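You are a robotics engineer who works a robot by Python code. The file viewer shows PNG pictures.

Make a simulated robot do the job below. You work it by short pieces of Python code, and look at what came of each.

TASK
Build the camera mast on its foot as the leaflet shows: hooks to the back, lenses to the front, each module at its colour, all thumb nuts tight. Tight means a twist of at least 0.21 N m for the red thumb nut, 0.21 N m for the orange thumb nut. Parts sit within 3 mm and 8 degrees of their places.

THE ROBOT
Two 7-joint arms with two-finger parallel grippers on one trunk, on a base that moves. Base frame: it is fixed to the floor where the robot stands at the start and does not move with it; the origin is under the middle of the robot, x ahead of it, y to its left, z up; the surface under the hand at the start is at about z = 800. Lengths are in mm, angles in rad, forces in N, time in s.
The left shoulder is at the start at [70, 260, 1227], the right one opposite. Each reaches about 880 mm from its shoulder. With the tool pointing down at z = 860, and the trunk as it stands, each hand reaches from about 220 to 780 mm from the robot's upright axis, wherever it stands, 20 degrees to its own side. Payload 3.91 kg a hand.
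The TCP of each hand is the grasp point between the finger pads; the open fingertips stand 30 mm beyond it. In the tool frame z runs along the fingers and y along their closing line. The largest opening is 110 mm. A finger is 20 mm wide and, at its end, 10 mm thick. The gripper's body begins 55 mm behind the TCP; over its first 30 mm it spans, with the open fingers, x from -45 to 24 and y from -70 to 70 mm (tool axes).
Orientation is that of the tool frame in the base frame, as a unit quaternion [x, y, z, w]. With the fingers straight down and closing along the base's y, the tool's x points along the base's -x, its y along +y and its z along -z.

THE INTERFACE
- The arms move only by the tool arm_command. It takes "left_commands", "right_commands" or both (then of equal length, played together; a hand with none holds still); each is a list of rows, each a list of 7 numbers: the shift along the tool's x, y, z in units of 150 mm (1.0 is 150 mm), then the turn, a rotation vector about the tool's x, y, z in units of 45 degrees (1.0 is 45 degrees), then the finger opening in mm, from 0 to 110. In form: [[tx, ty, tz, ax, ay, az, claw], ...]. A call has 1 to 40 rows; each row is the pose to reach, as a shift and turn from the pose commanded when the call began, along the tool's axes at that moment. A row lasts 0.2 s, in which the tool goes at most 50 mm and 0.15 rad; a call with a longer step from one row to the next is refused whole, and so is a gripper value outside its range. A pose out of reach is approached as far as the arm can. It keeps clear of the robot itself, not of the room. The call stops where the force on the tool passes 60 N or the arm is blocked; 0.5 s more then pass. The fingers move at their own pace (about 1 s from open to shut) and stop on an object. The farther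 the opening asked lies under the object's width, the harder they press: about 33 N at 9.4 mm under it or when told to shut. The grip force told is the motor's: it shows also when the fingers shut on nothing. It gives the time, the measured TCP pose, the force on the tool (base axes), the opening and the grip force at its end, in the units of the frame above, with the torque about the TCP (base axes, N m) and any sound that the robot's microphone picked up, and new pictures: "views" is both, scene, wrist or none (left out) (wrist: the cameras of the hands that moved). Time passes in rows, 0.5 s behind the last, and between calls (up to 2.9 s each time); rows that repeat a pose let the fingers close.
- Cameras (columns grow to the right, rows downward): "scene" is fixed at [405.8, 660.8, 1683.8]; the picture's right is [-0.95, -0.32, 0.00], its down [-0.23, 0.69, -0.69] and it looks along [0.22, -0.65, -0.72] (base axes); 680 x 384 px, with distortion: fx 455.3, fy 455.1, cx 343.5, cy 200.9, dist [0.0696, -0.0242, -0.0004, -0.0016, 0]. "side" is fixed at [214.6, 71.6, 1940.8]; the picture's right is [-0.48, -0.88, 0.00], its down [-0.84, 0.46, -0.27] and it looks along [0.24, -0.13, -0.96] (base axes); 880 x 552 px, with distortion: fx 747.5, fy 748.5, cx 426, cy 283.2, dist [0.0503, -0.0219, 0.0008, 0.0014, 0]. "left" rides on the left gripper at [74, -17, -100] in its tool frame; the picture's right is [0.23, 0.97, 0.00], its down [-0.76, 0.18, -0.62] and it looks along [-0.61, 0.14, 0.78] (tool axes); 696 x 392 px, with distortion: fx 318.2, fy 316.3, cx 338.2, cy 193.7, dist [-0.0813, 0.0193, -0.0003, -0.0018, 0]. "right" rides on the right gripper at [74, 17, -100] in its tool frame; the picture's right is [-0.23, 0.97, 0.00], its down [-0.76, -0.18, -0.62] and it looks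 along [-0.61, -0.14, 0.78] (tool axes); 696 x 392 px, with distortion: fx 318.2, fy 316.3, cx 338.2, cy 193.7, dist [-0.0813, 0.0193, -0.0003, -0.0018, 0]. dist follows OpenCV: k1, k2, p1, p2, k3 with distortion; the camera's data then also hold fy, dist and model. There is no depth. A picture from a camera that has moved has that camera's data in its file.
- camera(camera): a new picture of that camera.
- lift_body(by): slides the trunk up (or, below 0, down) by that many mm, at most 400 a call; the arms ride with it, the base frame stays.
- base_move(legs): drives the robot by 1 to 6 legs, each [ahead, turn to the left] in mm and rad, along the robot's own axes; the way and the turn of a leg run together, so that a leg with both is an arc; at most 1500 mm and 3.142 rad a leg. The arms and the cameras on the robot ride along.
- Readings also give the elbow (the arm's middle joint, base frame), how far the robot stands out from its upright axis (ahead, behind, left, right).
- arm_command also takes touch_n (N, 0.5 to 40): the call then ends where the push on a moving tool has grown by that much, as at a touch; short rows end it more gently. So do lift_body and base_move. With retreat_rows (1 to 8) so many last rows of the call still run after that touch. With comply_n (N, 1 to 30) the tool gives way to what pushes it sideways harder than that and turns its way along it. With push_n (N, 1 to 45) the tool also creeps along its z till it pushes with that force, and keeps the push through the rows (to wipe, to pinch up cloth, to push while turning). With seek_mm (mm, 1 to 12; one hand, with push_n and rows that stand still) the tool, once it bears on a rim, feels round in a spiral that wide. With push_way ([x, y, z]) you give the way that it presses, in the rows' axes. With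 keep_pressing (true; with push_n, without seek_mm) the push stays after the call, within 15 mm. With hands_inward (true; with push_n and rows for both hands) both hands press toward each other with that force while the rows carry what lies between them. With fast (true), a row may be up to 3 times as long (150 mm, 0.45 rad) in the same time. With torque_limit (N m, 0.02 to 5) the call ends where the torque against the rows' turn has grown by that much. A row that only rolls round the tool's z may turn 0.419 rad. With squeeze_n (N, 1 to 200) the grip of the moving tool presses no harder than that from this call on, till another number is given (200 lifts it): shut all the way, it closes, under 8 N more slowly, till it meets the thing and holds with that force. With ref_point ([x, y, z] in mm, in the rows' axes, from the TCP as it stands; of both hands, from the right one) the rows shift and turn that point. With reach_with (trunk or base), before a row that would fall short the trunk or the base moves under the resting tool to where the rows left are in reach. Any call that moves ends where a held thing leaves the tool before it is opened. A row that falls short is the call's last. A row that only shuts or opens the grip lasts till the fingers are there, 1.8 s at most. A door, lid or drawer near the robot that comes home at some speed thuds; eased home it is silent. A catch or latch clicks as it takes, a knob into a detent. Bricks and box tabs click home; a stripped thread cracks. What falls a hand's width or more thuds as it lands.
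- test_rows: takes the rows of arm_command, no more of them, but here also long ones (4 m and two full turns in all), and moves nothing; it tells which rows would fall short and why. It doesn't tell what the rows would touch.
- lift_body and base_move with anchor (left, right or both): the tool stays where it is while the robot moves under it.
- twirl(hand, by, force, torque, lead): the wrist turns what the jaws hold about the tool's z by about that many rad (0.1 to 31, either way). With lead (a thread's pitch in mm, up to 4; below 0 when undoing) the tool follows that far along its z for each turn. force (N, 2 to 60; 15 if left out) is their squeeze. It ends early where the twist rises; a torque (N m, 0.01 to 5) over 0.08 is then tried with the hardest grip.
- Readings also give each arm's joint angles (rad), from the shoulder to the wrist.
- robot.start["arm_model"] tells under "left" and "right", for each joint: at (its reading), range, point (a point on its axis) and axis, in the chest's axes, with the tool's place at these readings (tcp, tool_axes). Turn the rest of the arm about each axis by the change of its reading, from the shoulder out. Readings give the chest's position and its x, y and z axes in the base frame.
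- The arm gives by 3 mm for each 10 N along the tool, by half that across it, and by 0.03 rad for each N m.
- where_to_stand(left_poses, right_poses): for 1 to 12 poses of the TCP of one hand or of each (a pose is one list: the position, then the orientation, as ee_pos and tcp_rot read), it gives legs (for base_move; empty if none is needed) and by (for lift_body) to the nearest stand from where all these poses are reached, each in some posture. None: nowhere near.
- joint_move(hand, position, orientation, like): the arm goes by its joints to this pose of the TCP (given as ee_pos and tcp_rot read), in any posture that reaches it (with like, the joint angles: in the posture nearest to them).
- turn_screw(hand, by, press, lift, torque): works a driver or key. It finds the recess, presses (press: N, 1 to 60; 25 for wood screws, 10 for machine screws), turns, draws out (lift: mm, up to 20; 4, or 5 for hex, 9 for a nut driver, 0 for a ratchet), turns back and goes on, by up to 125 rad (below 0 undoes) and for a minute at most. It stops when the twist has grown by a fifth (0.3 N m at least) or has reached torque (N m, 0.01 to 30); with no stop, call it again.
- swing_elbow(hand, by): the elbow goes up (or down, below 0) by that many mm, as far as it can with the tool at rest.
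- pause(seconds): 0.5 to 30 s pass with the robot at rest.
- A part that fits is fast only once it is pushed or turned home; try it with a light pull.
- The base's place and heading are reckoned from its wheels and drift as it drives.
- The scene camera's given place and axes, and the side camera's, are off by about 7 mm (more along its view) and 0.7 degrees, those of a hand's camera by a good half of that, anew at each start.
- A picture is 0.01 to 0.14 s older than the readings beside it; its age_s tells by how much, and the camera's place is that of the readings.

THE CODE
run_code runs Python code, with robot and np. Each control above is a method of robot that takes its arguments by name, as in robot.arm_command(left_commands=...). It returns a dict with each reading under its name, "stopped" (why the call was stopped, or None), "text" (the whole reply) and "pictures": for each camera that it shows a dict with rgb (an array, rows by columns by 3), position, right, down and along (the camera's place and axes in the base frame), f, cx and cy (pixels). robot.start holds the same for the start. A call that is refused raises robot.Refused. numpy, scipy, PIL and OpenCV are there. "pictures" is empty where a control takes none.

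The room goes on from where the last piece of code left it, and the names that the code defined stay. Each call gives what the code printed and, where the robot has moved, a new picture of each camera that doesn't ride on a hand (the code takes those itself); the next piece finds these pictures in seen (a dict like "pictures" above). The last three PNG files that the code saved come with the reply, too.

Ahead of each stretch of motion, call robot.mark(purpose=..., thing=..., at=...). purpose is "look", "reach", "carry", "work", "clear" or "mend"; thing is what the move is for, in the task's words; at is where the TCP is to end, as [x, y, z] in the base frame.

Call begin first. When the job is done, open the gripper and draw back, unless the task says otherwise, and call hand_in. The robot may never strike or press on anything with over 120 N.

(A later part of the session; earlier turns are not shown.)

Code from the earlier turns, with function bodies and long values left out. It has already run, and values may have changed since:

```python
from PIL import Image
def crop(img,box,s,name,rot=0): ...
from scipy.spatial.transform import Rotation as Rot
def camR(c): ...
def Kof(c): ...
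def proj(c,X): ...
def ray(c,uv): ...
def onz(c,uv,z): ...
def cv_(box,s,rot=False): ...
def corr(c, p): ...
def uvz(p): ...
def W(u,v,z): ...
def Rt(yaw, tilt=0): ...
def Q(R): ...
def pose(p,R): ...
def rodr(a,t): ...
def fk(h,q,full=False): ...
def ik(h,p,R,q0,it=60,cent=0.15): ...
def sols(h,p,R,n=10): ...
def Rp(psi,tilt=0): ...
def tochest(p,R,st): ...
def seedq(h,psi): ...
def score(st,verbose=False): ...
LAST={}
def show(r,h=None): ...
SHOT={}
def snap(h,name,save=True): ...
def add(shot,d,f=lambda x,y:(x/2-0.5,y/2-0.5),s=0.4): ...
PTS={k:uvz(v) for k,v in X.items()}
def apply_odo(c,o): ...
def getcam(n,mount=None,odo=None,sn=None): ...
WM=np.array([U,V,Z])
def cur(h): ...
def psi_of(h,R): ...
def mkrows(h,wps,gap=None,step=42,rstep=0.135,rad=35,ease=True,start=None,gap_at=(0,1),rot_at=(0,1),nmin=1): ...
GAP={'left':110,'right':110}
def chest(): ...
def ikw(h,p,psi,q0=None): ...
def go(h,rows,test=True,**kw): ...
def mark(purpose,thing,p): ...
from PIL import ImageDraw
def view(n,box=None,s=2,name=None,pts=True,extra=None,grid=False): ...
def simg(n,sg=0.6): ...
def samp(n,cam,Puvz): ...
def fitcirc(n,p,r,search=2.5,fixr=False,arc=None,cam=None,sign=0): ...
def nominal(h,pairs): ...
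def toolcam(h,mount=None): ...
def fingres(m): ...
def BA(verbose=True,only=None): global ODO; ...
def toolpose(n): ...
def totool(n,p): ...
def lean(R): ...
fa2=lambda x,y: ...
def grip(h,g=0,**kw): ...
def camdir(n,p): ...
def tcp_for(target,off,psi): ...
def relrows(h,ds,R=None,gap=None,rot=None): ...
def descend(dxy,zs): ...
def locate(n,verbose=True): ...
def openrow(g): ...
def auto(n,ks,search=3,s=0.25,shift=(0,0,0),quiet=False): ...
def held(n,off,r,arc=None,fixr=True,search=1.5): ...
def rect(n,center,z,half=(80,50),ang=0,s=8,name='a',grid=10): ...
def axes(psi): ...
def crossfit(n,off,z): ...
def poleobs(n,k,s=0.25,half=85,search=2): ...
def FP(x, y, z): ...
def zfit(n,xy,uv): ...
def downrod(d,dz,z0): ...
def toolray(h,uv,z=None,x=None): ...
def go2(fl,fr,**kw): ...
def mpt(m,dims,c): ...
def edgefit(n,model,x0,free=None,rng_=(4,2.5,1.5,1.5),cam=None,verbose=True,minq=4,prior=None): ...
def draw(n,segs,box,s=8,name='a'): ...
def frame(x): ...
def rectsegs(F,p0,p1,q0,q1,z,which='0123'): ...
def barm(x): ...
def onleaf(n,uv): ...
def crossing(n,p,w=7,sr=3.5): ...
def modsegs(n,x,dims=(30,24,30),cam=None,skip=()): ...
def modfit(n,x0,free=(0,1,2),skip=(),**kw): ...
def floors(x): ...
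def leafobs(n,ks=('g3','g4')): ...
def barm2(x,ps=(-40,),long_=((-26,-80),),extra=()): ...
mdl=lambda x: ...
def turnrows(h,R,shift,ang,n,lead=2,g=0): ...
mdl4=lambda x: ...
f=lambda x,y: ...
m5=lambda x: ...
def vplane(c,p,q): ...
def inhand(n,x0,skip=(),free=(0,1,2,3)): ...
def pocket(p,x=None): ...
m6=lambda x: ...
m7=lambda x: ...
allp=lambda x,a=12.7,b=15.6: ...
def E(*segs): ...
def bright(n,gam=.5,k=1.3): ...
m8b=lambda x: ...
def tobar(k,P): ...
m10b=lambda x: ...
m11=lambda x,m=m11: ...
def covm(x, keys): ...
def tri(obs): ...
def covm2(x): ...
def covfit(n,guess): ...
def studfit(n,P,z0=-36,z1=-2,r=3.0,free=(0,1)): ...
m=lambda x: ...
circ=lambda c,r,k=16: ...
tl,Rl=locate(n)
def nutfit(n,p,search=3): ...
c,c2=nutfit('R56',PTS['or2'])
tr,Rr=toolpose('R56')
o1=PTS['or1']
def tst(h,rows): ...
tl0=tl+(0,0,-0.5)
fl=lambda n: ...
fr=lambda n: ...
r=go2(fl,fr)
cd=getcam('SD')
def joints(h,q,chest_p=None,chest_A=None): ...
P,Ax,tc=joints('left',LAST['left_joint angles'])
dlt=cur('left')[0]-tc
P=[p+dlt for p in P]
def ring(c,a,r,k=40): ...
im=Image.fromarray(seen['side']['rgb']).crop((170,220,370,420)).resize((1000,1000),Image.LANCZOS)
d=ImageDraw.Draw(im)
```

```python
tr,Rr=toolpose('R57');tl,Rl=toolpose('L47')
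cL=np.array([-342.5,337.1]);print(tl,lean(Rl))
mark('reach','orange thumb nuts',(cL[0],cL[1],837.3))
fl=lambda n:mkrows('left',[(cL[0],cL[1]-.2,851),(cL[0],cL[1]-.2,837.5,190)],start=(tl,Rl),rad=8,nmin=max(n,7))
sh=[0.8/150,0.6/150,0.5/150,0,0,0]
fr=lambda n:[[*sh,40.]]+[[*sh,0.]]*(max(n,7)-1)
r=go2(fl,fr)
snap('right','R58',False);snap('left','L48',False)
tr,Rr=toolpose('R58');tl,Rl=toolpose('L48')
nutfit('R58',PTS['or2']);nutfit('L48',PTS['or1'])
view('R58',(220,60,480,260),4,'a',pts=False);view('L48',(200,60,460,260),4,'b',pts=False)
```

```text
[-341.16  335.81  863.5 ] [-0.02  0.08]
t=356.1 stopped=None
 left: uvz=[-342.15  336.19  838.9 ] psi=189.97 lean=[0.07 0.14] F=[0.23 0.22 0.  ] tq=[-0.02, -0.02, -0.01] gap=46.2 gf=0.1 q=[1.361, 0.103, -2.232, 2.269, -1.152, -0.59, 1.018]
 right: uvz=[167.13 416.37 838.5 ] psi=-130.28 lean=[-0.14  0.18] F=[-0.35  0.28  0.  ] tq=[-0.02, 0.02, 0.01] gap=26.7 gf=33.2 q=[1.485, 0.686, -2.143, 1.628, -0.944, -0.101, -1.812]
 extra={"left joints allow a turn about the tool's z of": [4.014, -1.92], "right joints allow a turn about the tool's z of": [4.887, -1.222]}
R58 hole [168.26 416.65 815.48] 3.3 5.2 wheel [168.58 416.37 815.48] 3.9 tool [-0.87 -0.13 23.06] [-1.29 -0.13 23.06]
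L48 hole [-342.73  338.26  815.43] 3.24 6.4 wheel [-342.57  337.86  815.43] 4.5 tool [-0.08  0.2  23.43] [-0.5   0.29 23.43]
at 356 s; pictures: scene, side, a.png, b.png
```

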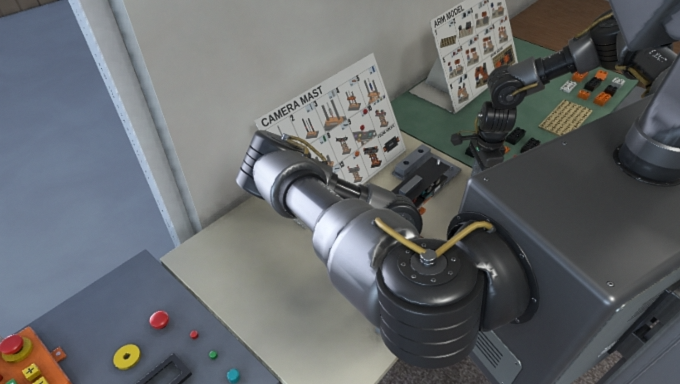

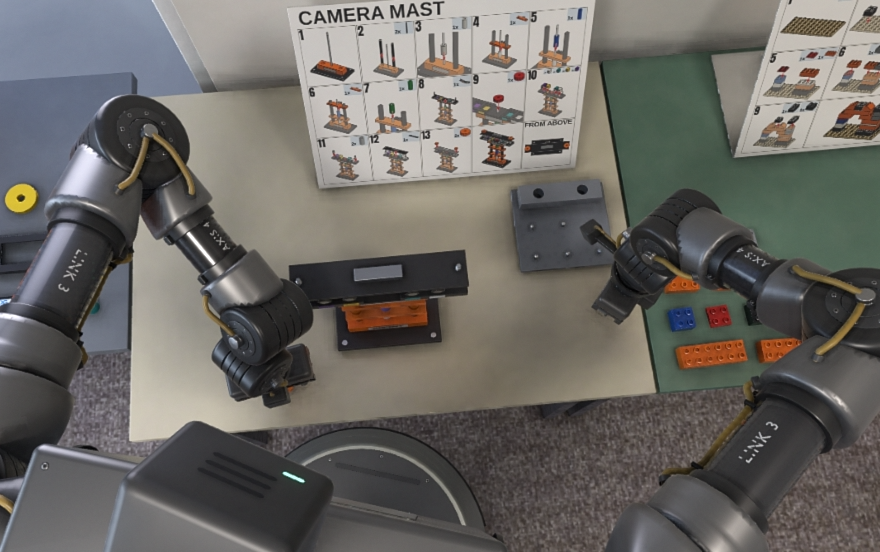

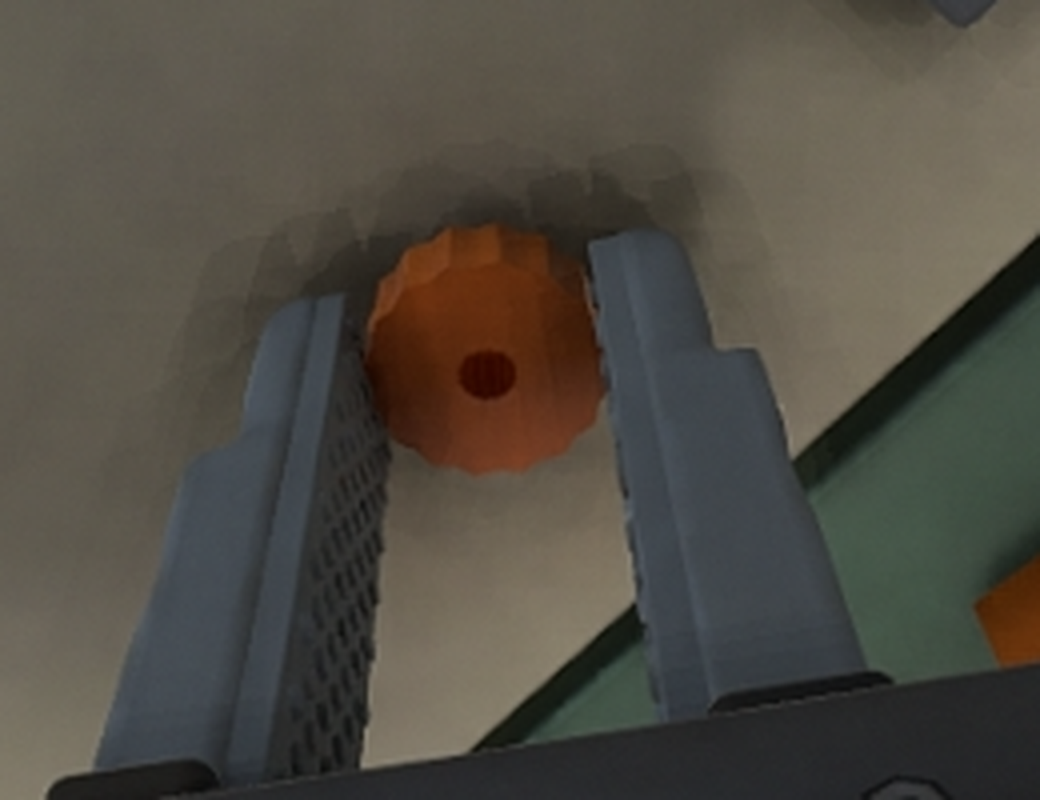

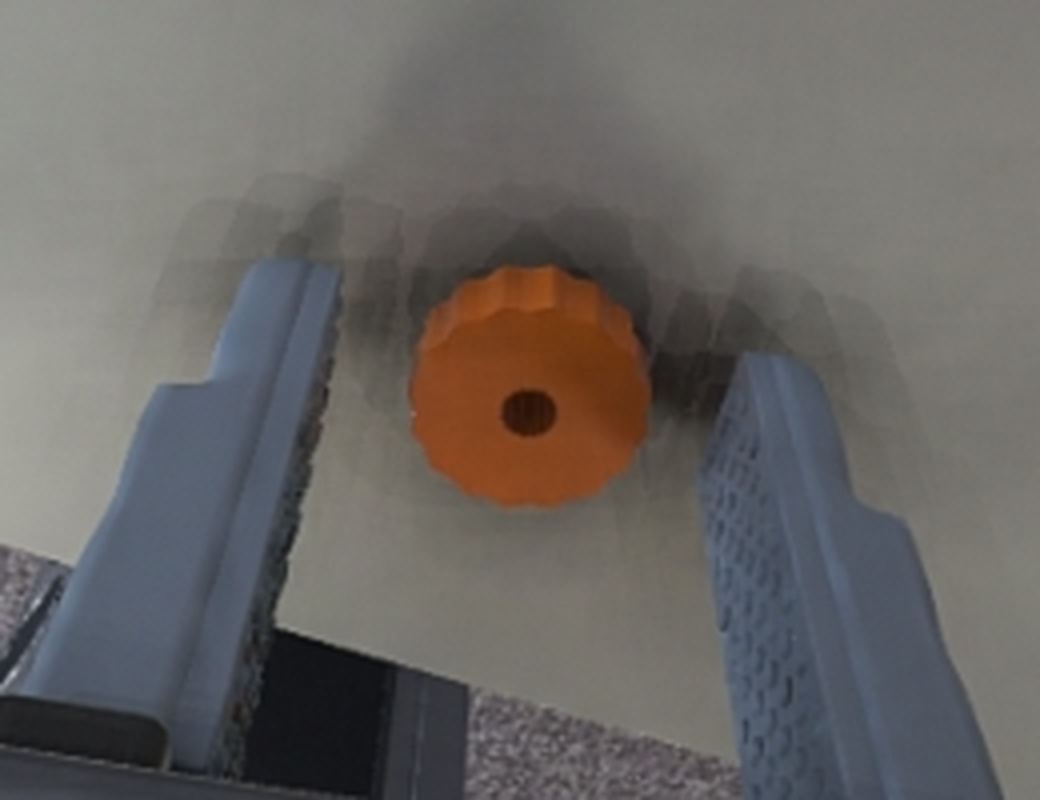

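```python
stR=np.array([-79.3,424.2,1047.1]);stL=np.array([-279.5,425.1,1047.1])
offN=np.array([-0.55,-0.1,37.0]);tg=tcp_for(stR+(0,0,24),offN,-25);print(tg)
mark('carry','orange thumb nut (right)',tg)
tr0=tr+(0,0,-.6)
fr=lambda n:mkrows('right',[(tr0[0],tr0[1],930),(20,421,1130),(tg[0],tg[1],1130),(*tg,-25)],start=(tr0,Rr),rot_at=(.1,.9),rad=45,nmin=n)
fl=lambda n:[[0,0,0,0,0,0,0.]]*n
r=go2(fl,fr)
if r:
    snap('right','R59',False);snap('left','L49',False);n='R59'
    view(n,None,2,'a',extra={'s':stR});nutfit('L49',PTS['or1'])
    auto(n,['scrFR','scrBR','scrFL']);leafobs(n);t,R=locate(n)
```

```text
[ -79.62  423.74 1108.1 ]
t=360.5 stopped=None
 left: uvz=[-341.83  336.45  838.7 ] psi=189.97 lean=[0.07 0.14] F=[ 1.03 -0.07  0.6 ] tq=[-0.02, 0.01, 0.01] gap=26.7 gf=33.6 q=[1.367, 0.103, -2.231, 2.272, -1.154, -0.586, 1.021]
 right: uvz=[ -79.82  421.58 1108.2 ] psi=-24.90 lean=[ 0.   -0.11] F=[ 0.81 -1.28 -0.8 ] tq=[0.01, 0.02, -0.03] gap=26.7 gf=32.7 q=[2.056, 0.244, -1.899, 2.084, -1.162, 0.316, -2.758]
 extra={"left joints allow a turn about the tool's z of": [4.014, -1.92], "right joints allow a turn about the tool's z of": [5.76, -0.175]}
L49 hole [-342.54  338.34  815.43] 3.29 5.4 wheel [-342.41  338.    815.43] 4.6 tool [-0.25  0.06 23.32] [-0.6   0.13 23.31]
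scrFR outside
R59 scrBR d [ -4.52 -10.18] r 0.00 q 6.0 [754.35  52.43] REJECTED
scrFL outside
R59 res [[0.1, -0.3], [-0.2, 0.1]] tool [ -78.76  424.14 1109.08] [-0.13 -0.19] -24.85
at 361 s; pictures: scene, side, a.png
```

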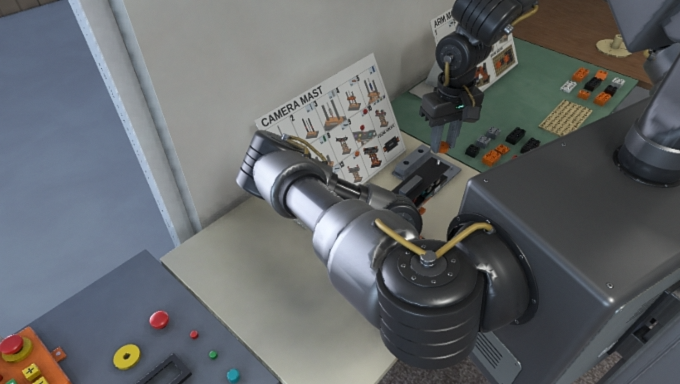

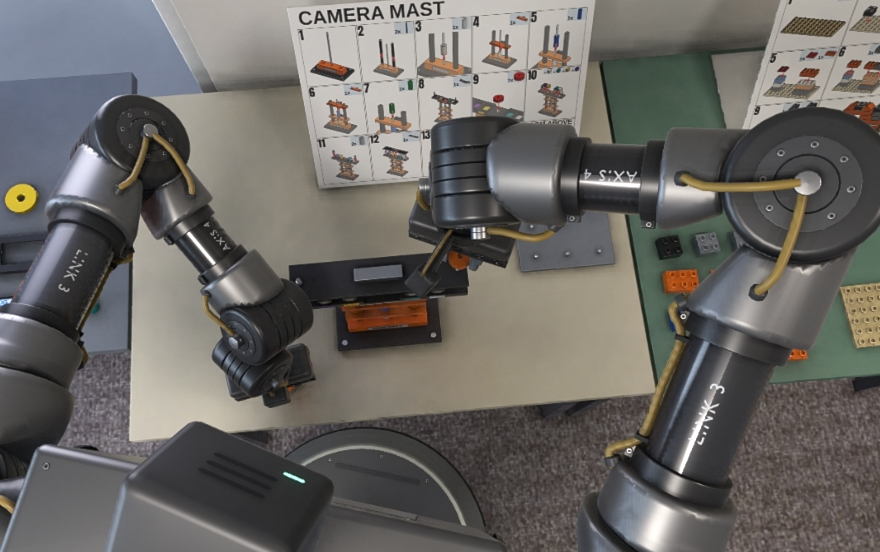

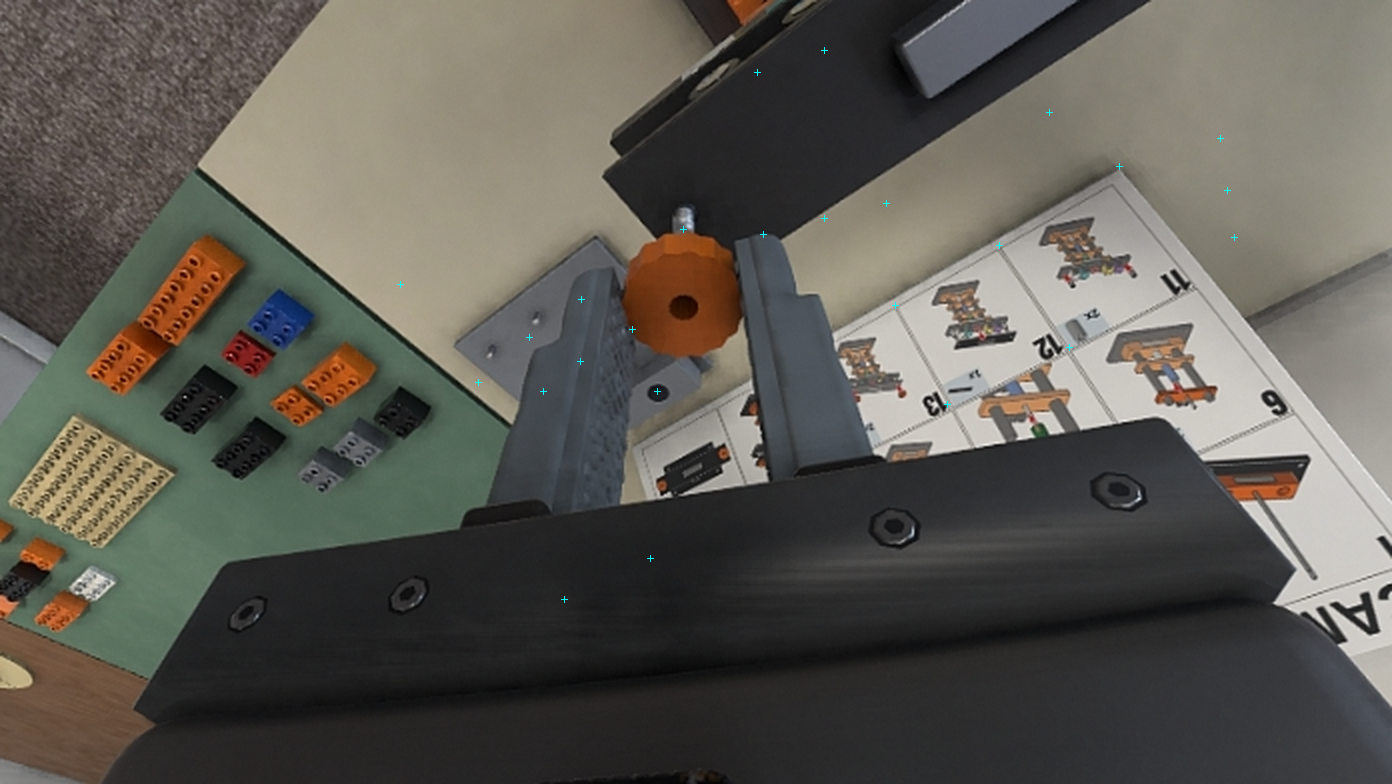

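```python
auto(n,['rack1']);t,R=locate(n)
XC=np.array([-179.4,424.8,-0.3,1033.5])
mc=lambda x:E(((111.8,-22),(111.8,0)),((108,-23.9),(30,-23.9)),((72,23.9),(-35,23.9)))(x)+[(frame(x)(29.8,-7,11.6),frame(x)(29.8,7,11.6)),(frame(x)(28,7.9,11.6),frame(x)(-20,7.9,11.6))]
x=edgefit(bright(n,.6,1.2),mc,XC,[0,1,2,3],rng_=(3,1.5,1,1));print(frame(x)(100,0,0))
zt=x[3]+13.5
c,r_,q,px=fitcirc(n,np.r_[frame(x)(100,0,0)[:2],zt],2.0,2,fixr=True);print(c,r_,q)
ms=studfit(n,np.r_[c[:2],zt],z0=-11,z1=-1);y=edgefit(n,ms,[c[0],c[1],2.9],[0,2],rng_=(1.5,1,1))
cn=held(n,(-.5,0,22.4),3.25,fixr=False)
draw(bright(n,.8,1.1),mc(x)+ms(y)+circ(c,2,8)+circ(cn,3.25,8)+circ(frame(x)(100,0,0),3.5,12),(295,70,395,190),9,'a')
Image.fromarray(SHOT[n]['rgb']).crop((325,92,360,127)).resize((910,910),Image.BICUBIC).save('b.png')
print(t,lean(R))
```

```text
R59 rack1 d [0.19 0.57] r 8.42 q 8.0 [658.27 393.53] 
R59 res [[0.2, -0.2], [-0.1, 0.2], [-0.0, -0.1]] tool [ -78.78  424.01 1109.02] [-0.16 -0.2 ] -24.9
tmp fit [-180.48  424.33   -0.71 1037.19] n 204 / 216 med 0.16
[ -80.48  423.1  1037.19]
[ -82.95  420.85 1050.69] 2.0 7.825755152841424
R59 fit [-82.45 420.85   1.67] n 6 / 6 med 0.17
held (-0.5, 0, 22.4) -> [-0.5  -0.05 22.4 ] r 3.31 q 6.7 [ -78.59  424.37 1086.62]
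[ -78.78  424.01 1109.02] [-0.16 -0.2 ]
at 361 s; pictures: a.png, b.png
```

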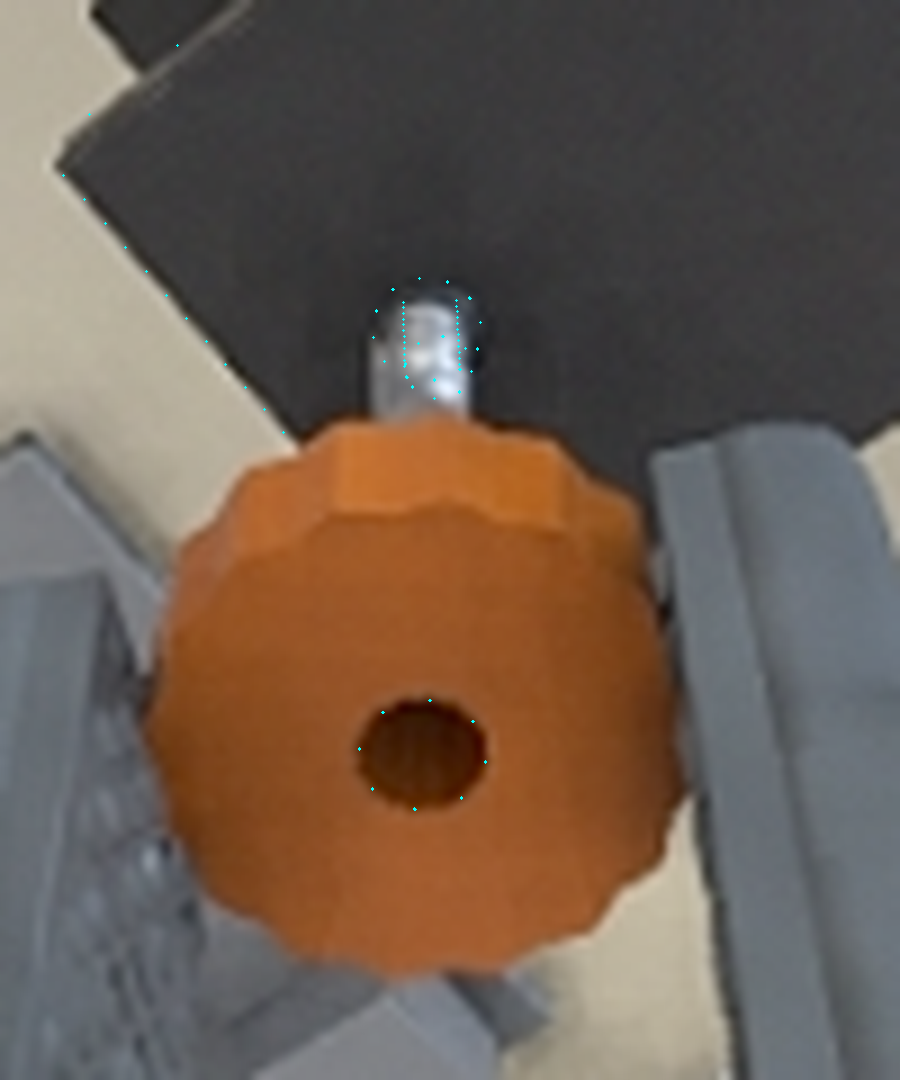

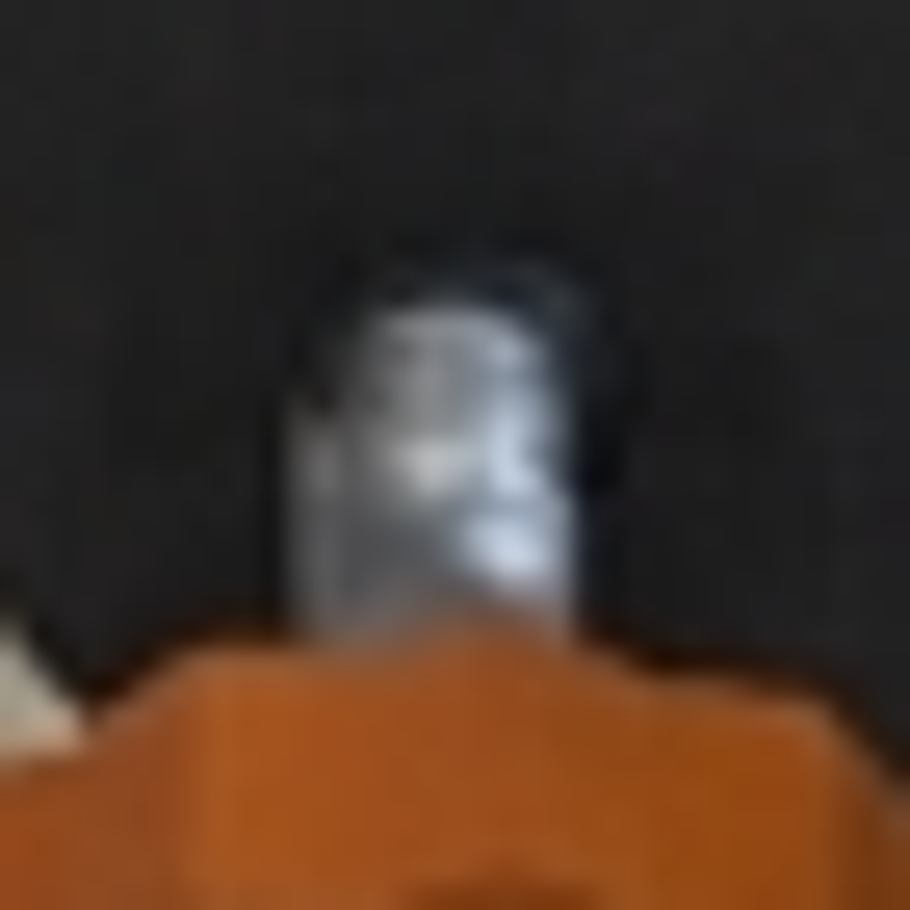

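```python
mc=lambda x:E(((111.8,-22),(111.8,0)),((72,23.9),(-35,23.9)))(x)+[(frame(x)(110,-23.9,-4.1),frame(x)(104,-23.9,-4.1)),(frame(x)(29.8,-7,11.6),frame(x)(29.8,7,11.6)),(frame(x)(28,7.9,11.6),frame(x)(-20,7.9,11.6)),(frame(x)(108,-23.7,0),frame(x)(40,-23.7,0))]
tm=bright(n,.6,1.2)
x=edgefit(tm,mc,XC,[0,1,2,3],rng_=(1.2,1,1,1));print(frame(x)(100,0,0))
x1=edgefit(tm,lambda x:[mc(x)[i] for i in(0,1,3,4)],XC,[0,1,2],rng_=(2,1,1,1));print(frame(x1)(100,0,0))
# the bar's own front-right corner below, as a second check
mb=lambda x:[(frame(x)(111.65,-22,0),frame(x)(111.65,-14,0)),(frame(x)(110,-23.9,-12),frame(x)(60,-23.9,-12))]
cam=getcam(n)
for z in(1038,1042):
    print('shaft ray at z',z,uvz(onz(cam,[(341.1,proj(cam,np.array([-79.3,424.2,z])@WM)[0][1])],z)))
draw(tm,mc(x1)+circ(frame(x1)(100,0,0),3.5,12)+circ(frame(x1)(100,0,13.5),2,8),(295,0,495,130),7,'a')
```

```text
tmp fit [-179.63  425.6    -0.76 1034.58] n 202 / 211 med 0.20
[ -79.64  424.28 1034.58]
tmp fit [-179.53  426.07   -0.59 1033.5 ] n 147 / 155 med 0.11
[ -79.53  425.04 1033.5 ]
shaft ray at z 1038 [ -79.12  424.06 1038.  ]
shaft ray at z 1042 [ -79.09  424.04 1042.  ]
at 361 s; pictures: a.png
```

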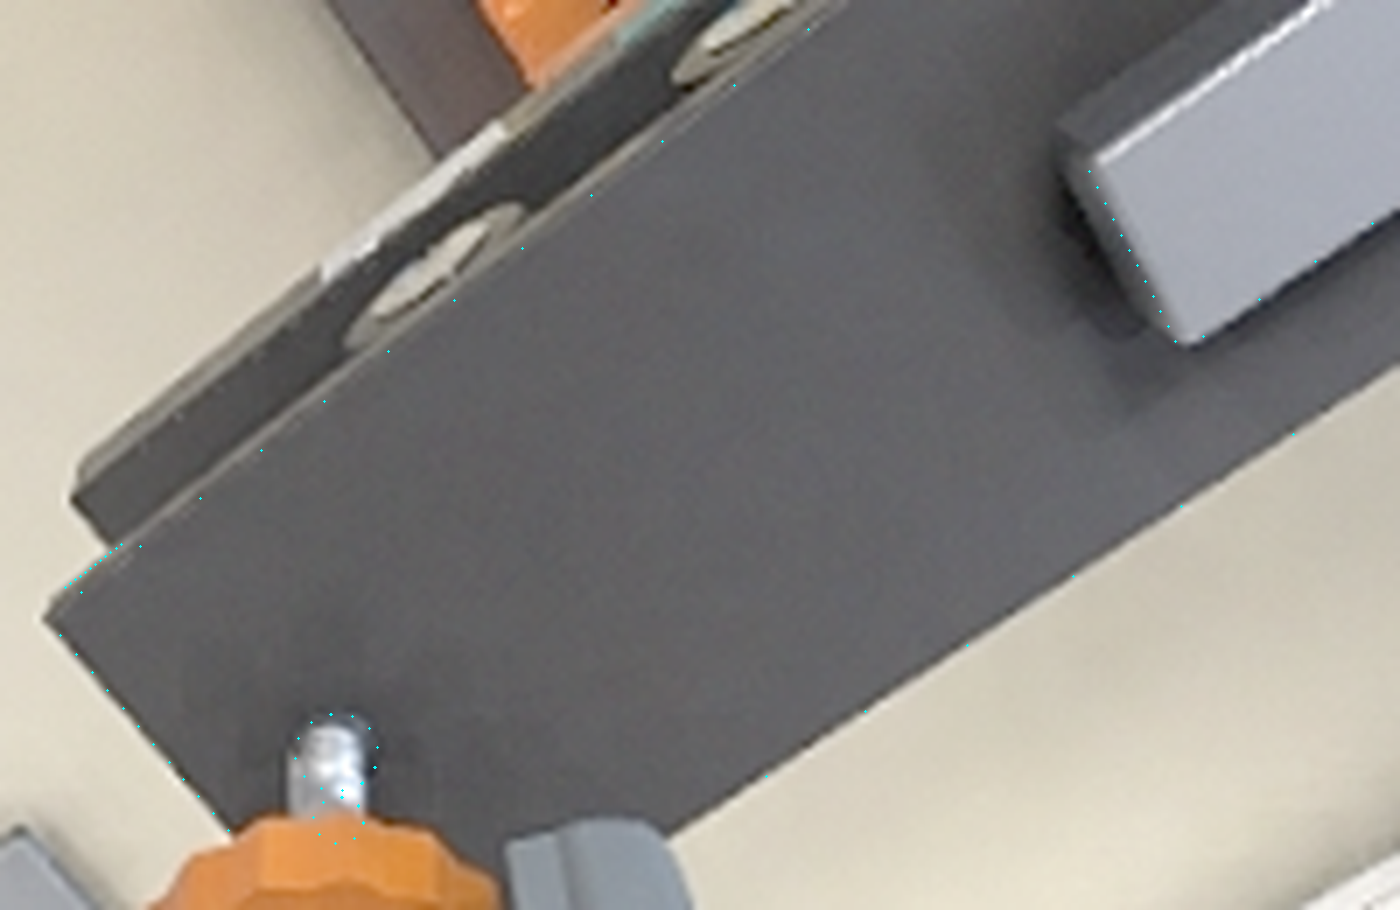

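```python
mark('carry','orange thumb nut (right)',(-79.1,424,1078))
zs=[-5,-11,-17,-21,-24,-26,-28,-30,-32,-34,-36]
rows=relrows('right',[(-0.3,0.05,z) for z in zs],R)
r=go('right',rows,touch_n=4)
snap('right','R60',False);n='R60'
auto(n,['rack1']);leafobs(n);t,R=locate(n)
x=edgefit(bright(n,.6,1.2),lambda x:[mc(x)[i] for i in(0,1,3,4)],x1,[0,1,2],rng_=(2,1,1,1));print(frame(x)(100,0,0))
cn=held(n,(-.5,0,22.4),3.25,fixr=False)
draw('tmp',mc(x),(250,0,550,200),4.6,'a')
```

```text
t=363.4 stopped=stopped in row 11 (right hand): the force on the tool changed by as much as was asked; the commanded pose now lies on the row's line, as far along as the tool got
 right: uvz=[ -79.3  422.6 1075.7] psi=-24.90 lean=[ 0.   -0.11] F=[1.55 0.94 1.2 ] tq=[-0.01, -0.03, -0.07] gap=26.7 gf=33.9 q=[1.988, 0.23, -1.929, 2.086, -1.15, 0.232, -2.752]
 extra={"right joints allow a turn about the tool's z of": [5.76, -0.175], 'stopped in row 11 (right hand)': "the force on the tool changed by as much as was asked; the commanded pose now lies on the row's line, as far along as the tool got"}
["right joints allow a turn about the tool's z of: [5.76, -0.175]", "stopped in row 11 (right hand): the force on the tool changed by as much as was asked; the commanded pose now lies on the row's line, as far along as the tool got"]
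R60 rack1 d [0.32 0.68] r 8.37 q 7.2 [656.85 421.18] 
R60 res [[-0.1, -0.0], [0.2, 0.0], [-0.0, -0.0]] tool [ -79.63  423.47 1075.92] [-0.   -0.09] -24.84
tmp fit [-179.9   425.49   -0.46 1033.5 ] n 181 / 185 med 0.15
[ -79.91  424.69 1033.5 ]
held (-0.5, 0, 22.4) -> [-0.43 -0.   22.4 ] r 3.29 q 5.9 [ -79.45  423.82 1053.52]
at 363 s; pictures: scene, side, a.png
```

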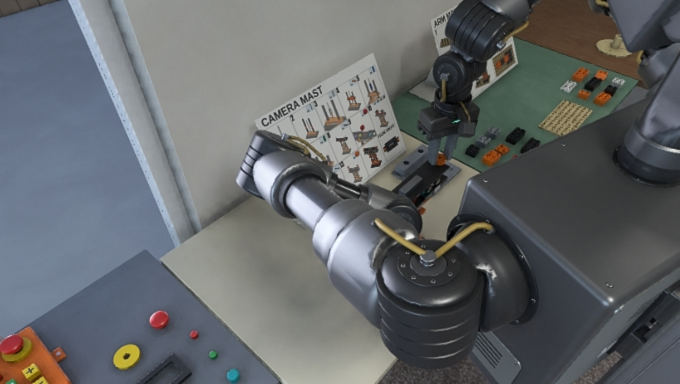

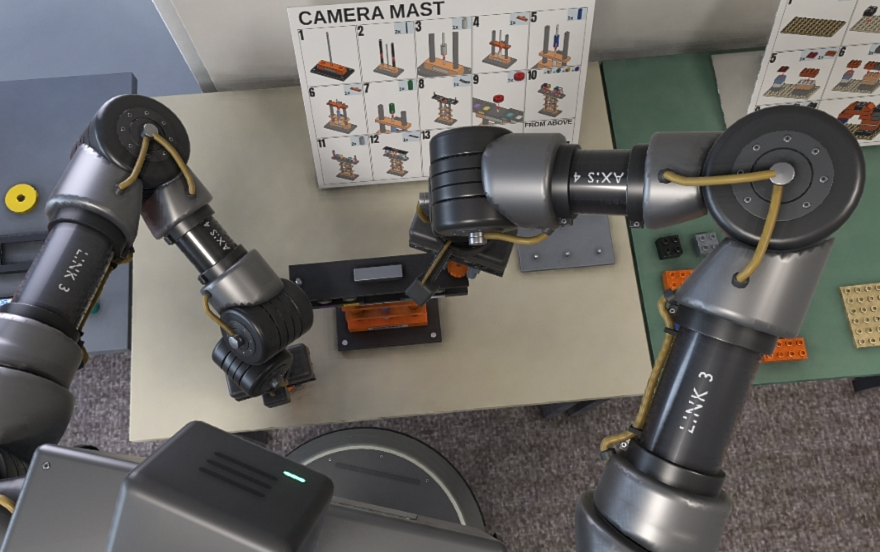

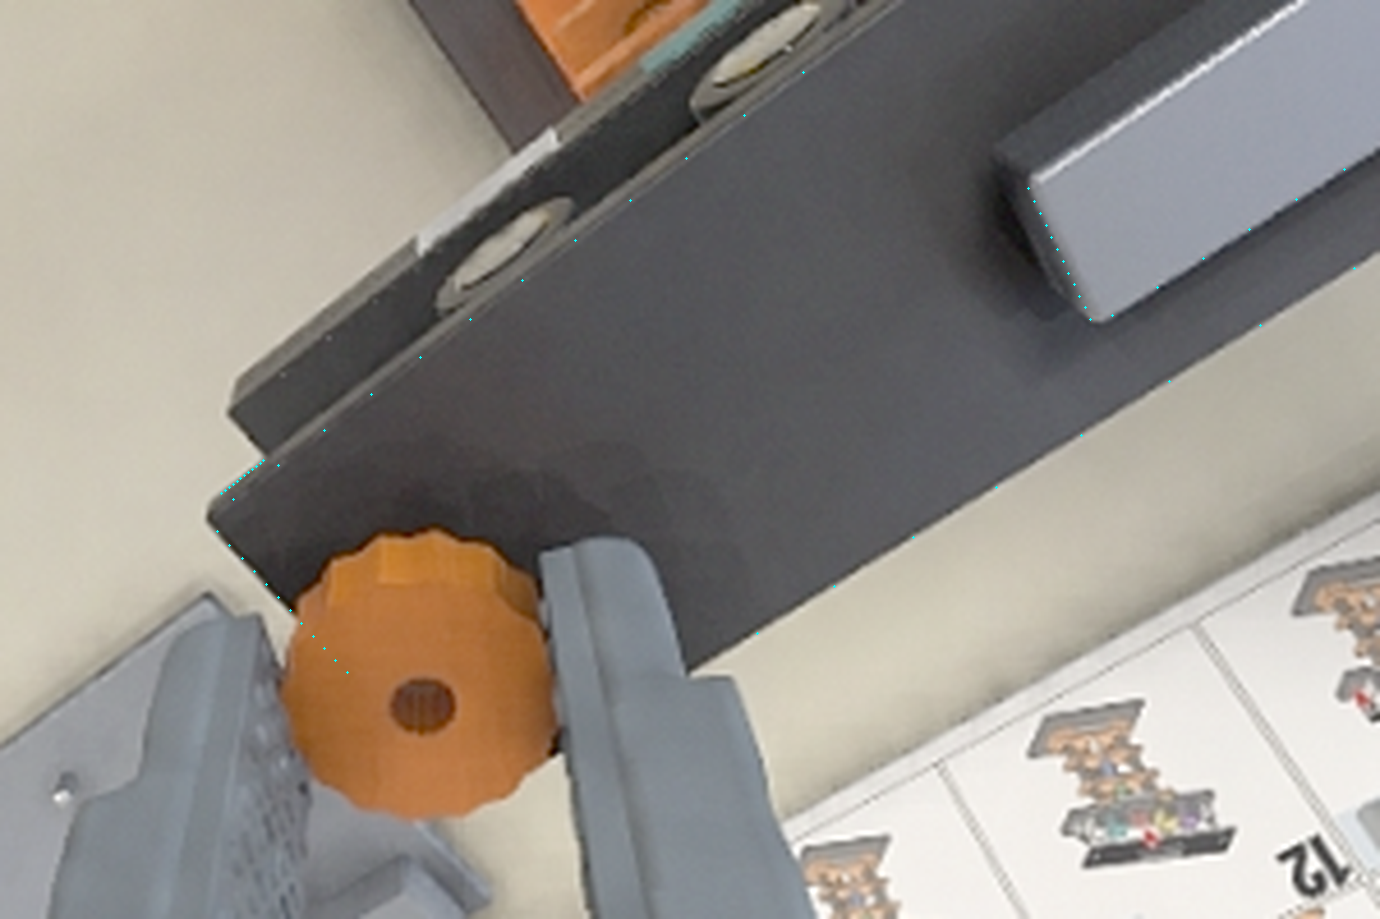

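```python
mark('work','orange thumb nut (right)',(-79.4,423.7,1074))
rows=turnrows('right',R,(0.2,0.15,0),5.0,15,lead=2)
r=go('right',rows,push_n=4,torque_limit=0.15)
snap('right','R61',False);n='R61'
auto(n,['scrBR','scrFR']);leafobs(n);t,R=locate(n)
cn=held(n,(-.5,0,22.4),3.25,fixr=False)
view(bright(n,.8,1.1),(220,20,520,220),4.5,'a',pts=False)
```

```text
t=367.4 stopped=None
 right: uvz=[ -77.64  422.82 1074.4 ] psi=48.69 lean=[ 0.05 -0.25] F=[ 4.56 -1.52  3.5 ] tq=[-0.07, 0.22, 0.02] gap=26.7 gf=32.7 q=[1.777, 0.271, -1.634, 2.063, -1.471, 0.175, 2.21]
 extra={"right joints allow a turn about the tool's z of": [0.698, -5.236]}
["right joints allow a turn about the tool's z of: [0.698, -5.236]"]
R61 scrBR d [-5.85  4.19] r -0.00 q 5.7 [694.31 175.97] REJECTED
R61 scrFR d [ 1.16 -1.61] r 3.91 q 9.4 [767.66  59.71] 
R61 res [[0.1, 0.3], [0.4, -1.9], [-2.1, -0.1]] tool [ -78.36  423.12 1072.78] [ 0.07 -0.22] -311.44
held (-0.5, 0, 22.4) -> [-0.45 -0.   22.4 ] r 3.28 q 5.7 [ -78.66  423.33 1050.38]
at 367 s; pictures: scene, side, a.png
```

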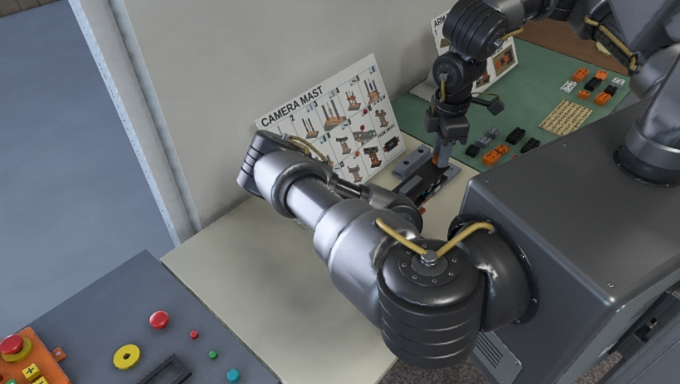

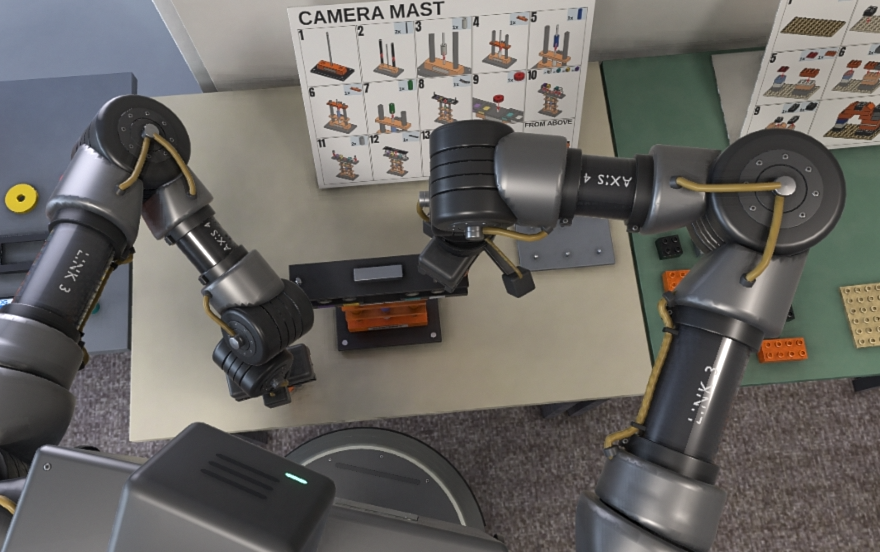

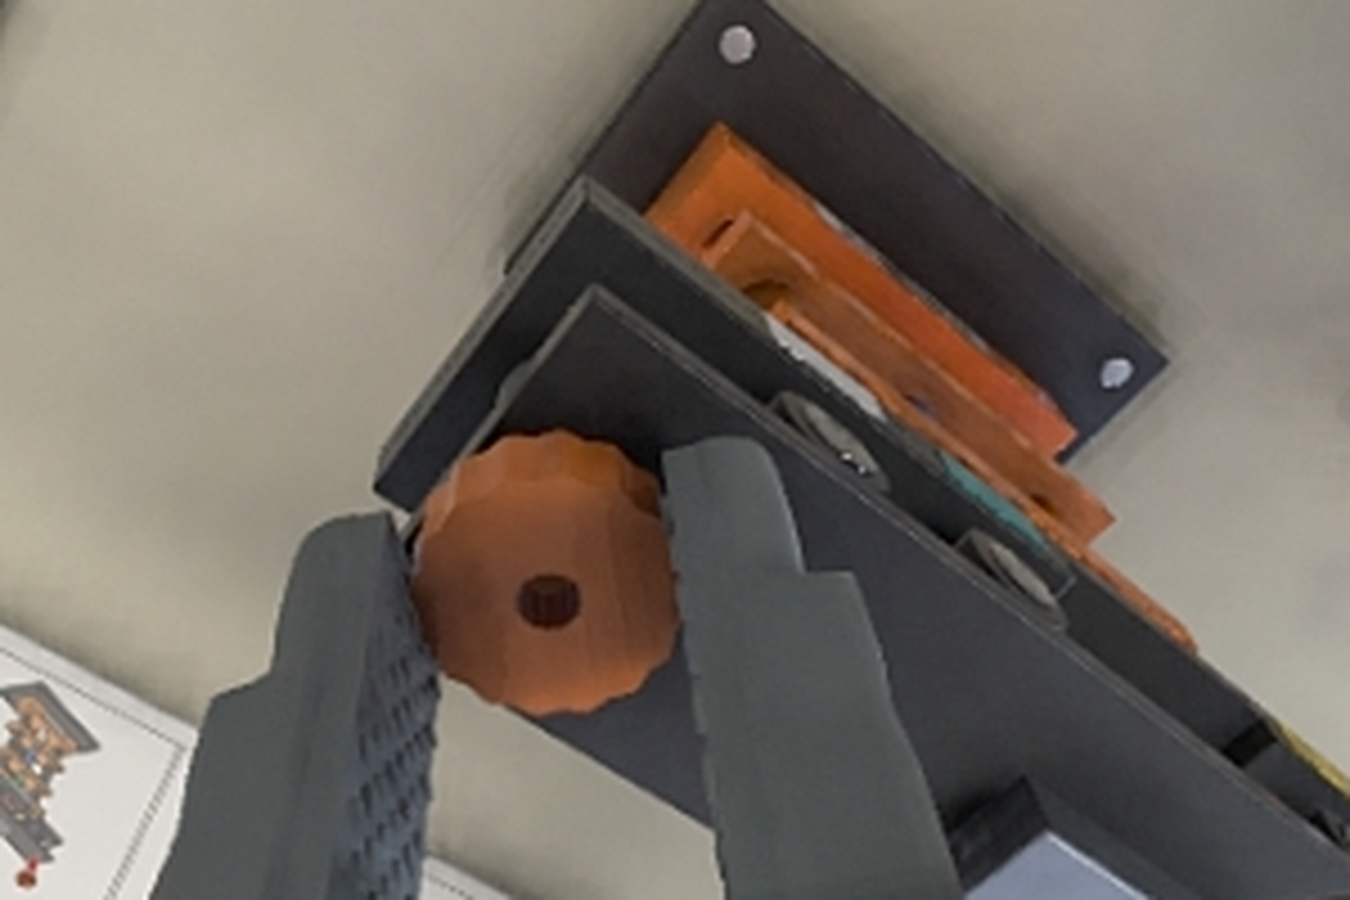

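```python
mark('work','orange thumb nut (right)',(-79.2,423.7,1070))
r=robot.twirl(hand='right',by=26,lead=1.3,torque=0.3)
print([l for l in r['text'].split('\n') if not any(l.startswith(k) for k in('t:','left_','right_','trunk','robot x','stands','chest'))]); show(r,'right'); GAP['right']=LAST['right_finger_gap']
snap('right','R62',False); view('R62',None,2,'a');view(bright('R62',.8,1.1),(260,80,440,220),6,'b',pts=False)
```

```text
['fingers rolled: 19.199', 'strokes: 7']
t=435.1 stopped=None
 right: uvz=[ -79.09  423.8  1071.5 ] psi=28.11 lean=[ 0.26 -0.26] F=[-0.51 -0.57 -0.2 ] tq=[0.01, 0.0, 0.0] gap=42.3 gf=0.0 q=[1.787, 0.267, -1.649, 2.061, -1.459, 0.178, 2.567]
 extra={'left_mean force': [0.13, 0.13, 0.38], 'right_mean force': [0.1, 0.1, 0.01], 'fingers rolled': 19.199, 'strokes': 7}
at 435 s; pictures: scene, side, a.png, b.png
```

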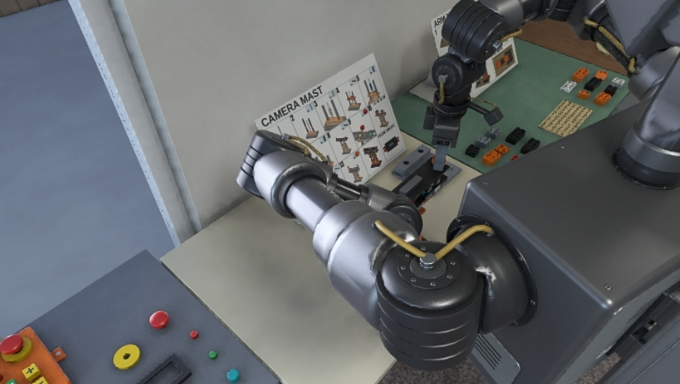

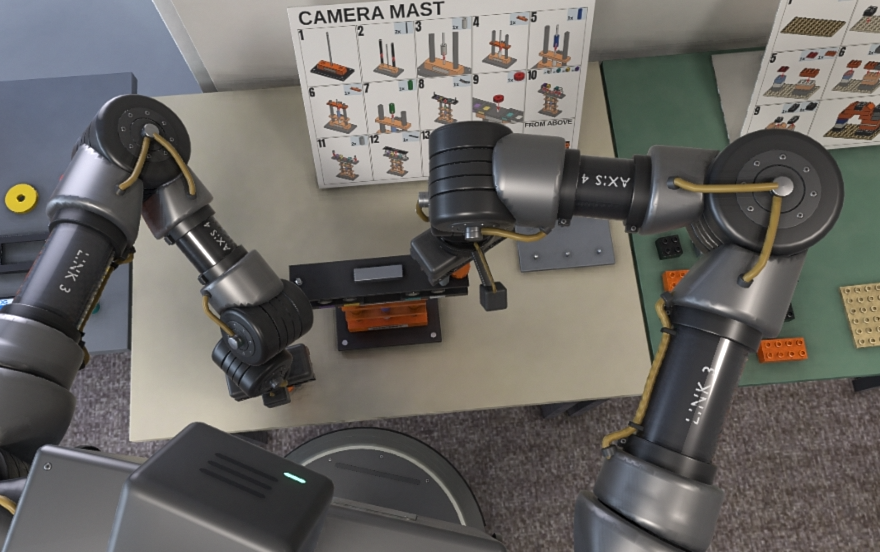

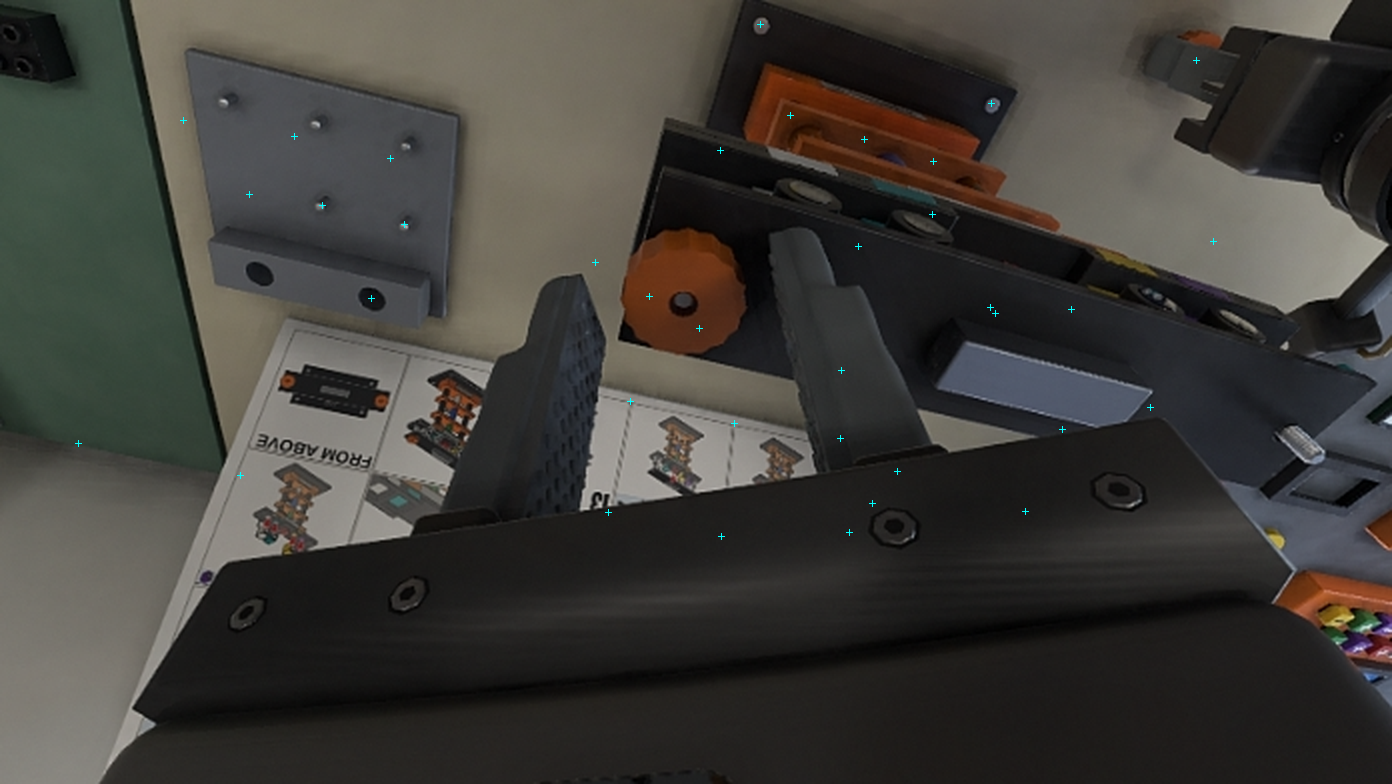

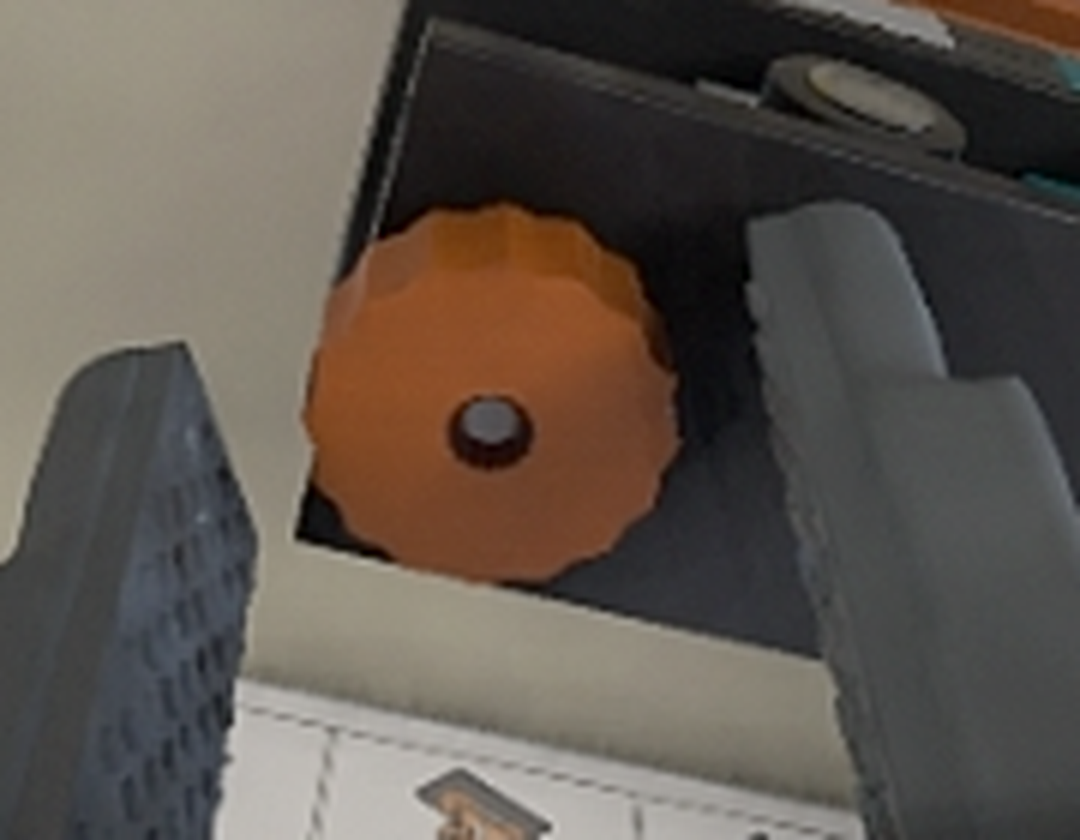

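```python
r=robot.twirl(hand='right',by=12,lead=1.3,torque=0.3)
print([l for l in r['text'].split('\n') if not any(l.startswith(k) for k in('t:','left_','right_','trunk','robot x','stands','chest'))]); show(r,'right'); GAP['right']=LAST['right_finger_gap']
snap('right','R63',False); view('R63',None,2,'a');view(bright('R63',.8,1.1),(260,80,440,220),6,'b',pts=False)
```

```text
['fingers rolled: 3.176', 'strokes: 4', 'stopped: the twist at the wrist rose to the torque asked for']
t=468.6 stopped=the twist at the wrist rose to the torque asked for
 right: uvz=[ -79.94  423.73 1070.3 ] psi=203.75 lean=[0.16 0.2 ] F=[ 0.31 -0.19  1.2 ] tq=[0.0, 0.01, -0.01] gap=42.5 gf=0.1 q=[1.787, 0.267, -1.653, 2.066, -1.454, 0.169, -0.492]
 extra={'left_mean force': [-0.08, 0.11, -0.27], 'right_mean force': [-0.05, -0.12, 0.16], 'fingers rolled': 3.176, 'strokes': 4}
at 469 s; pictures: scene, side, a.png, b.png
```

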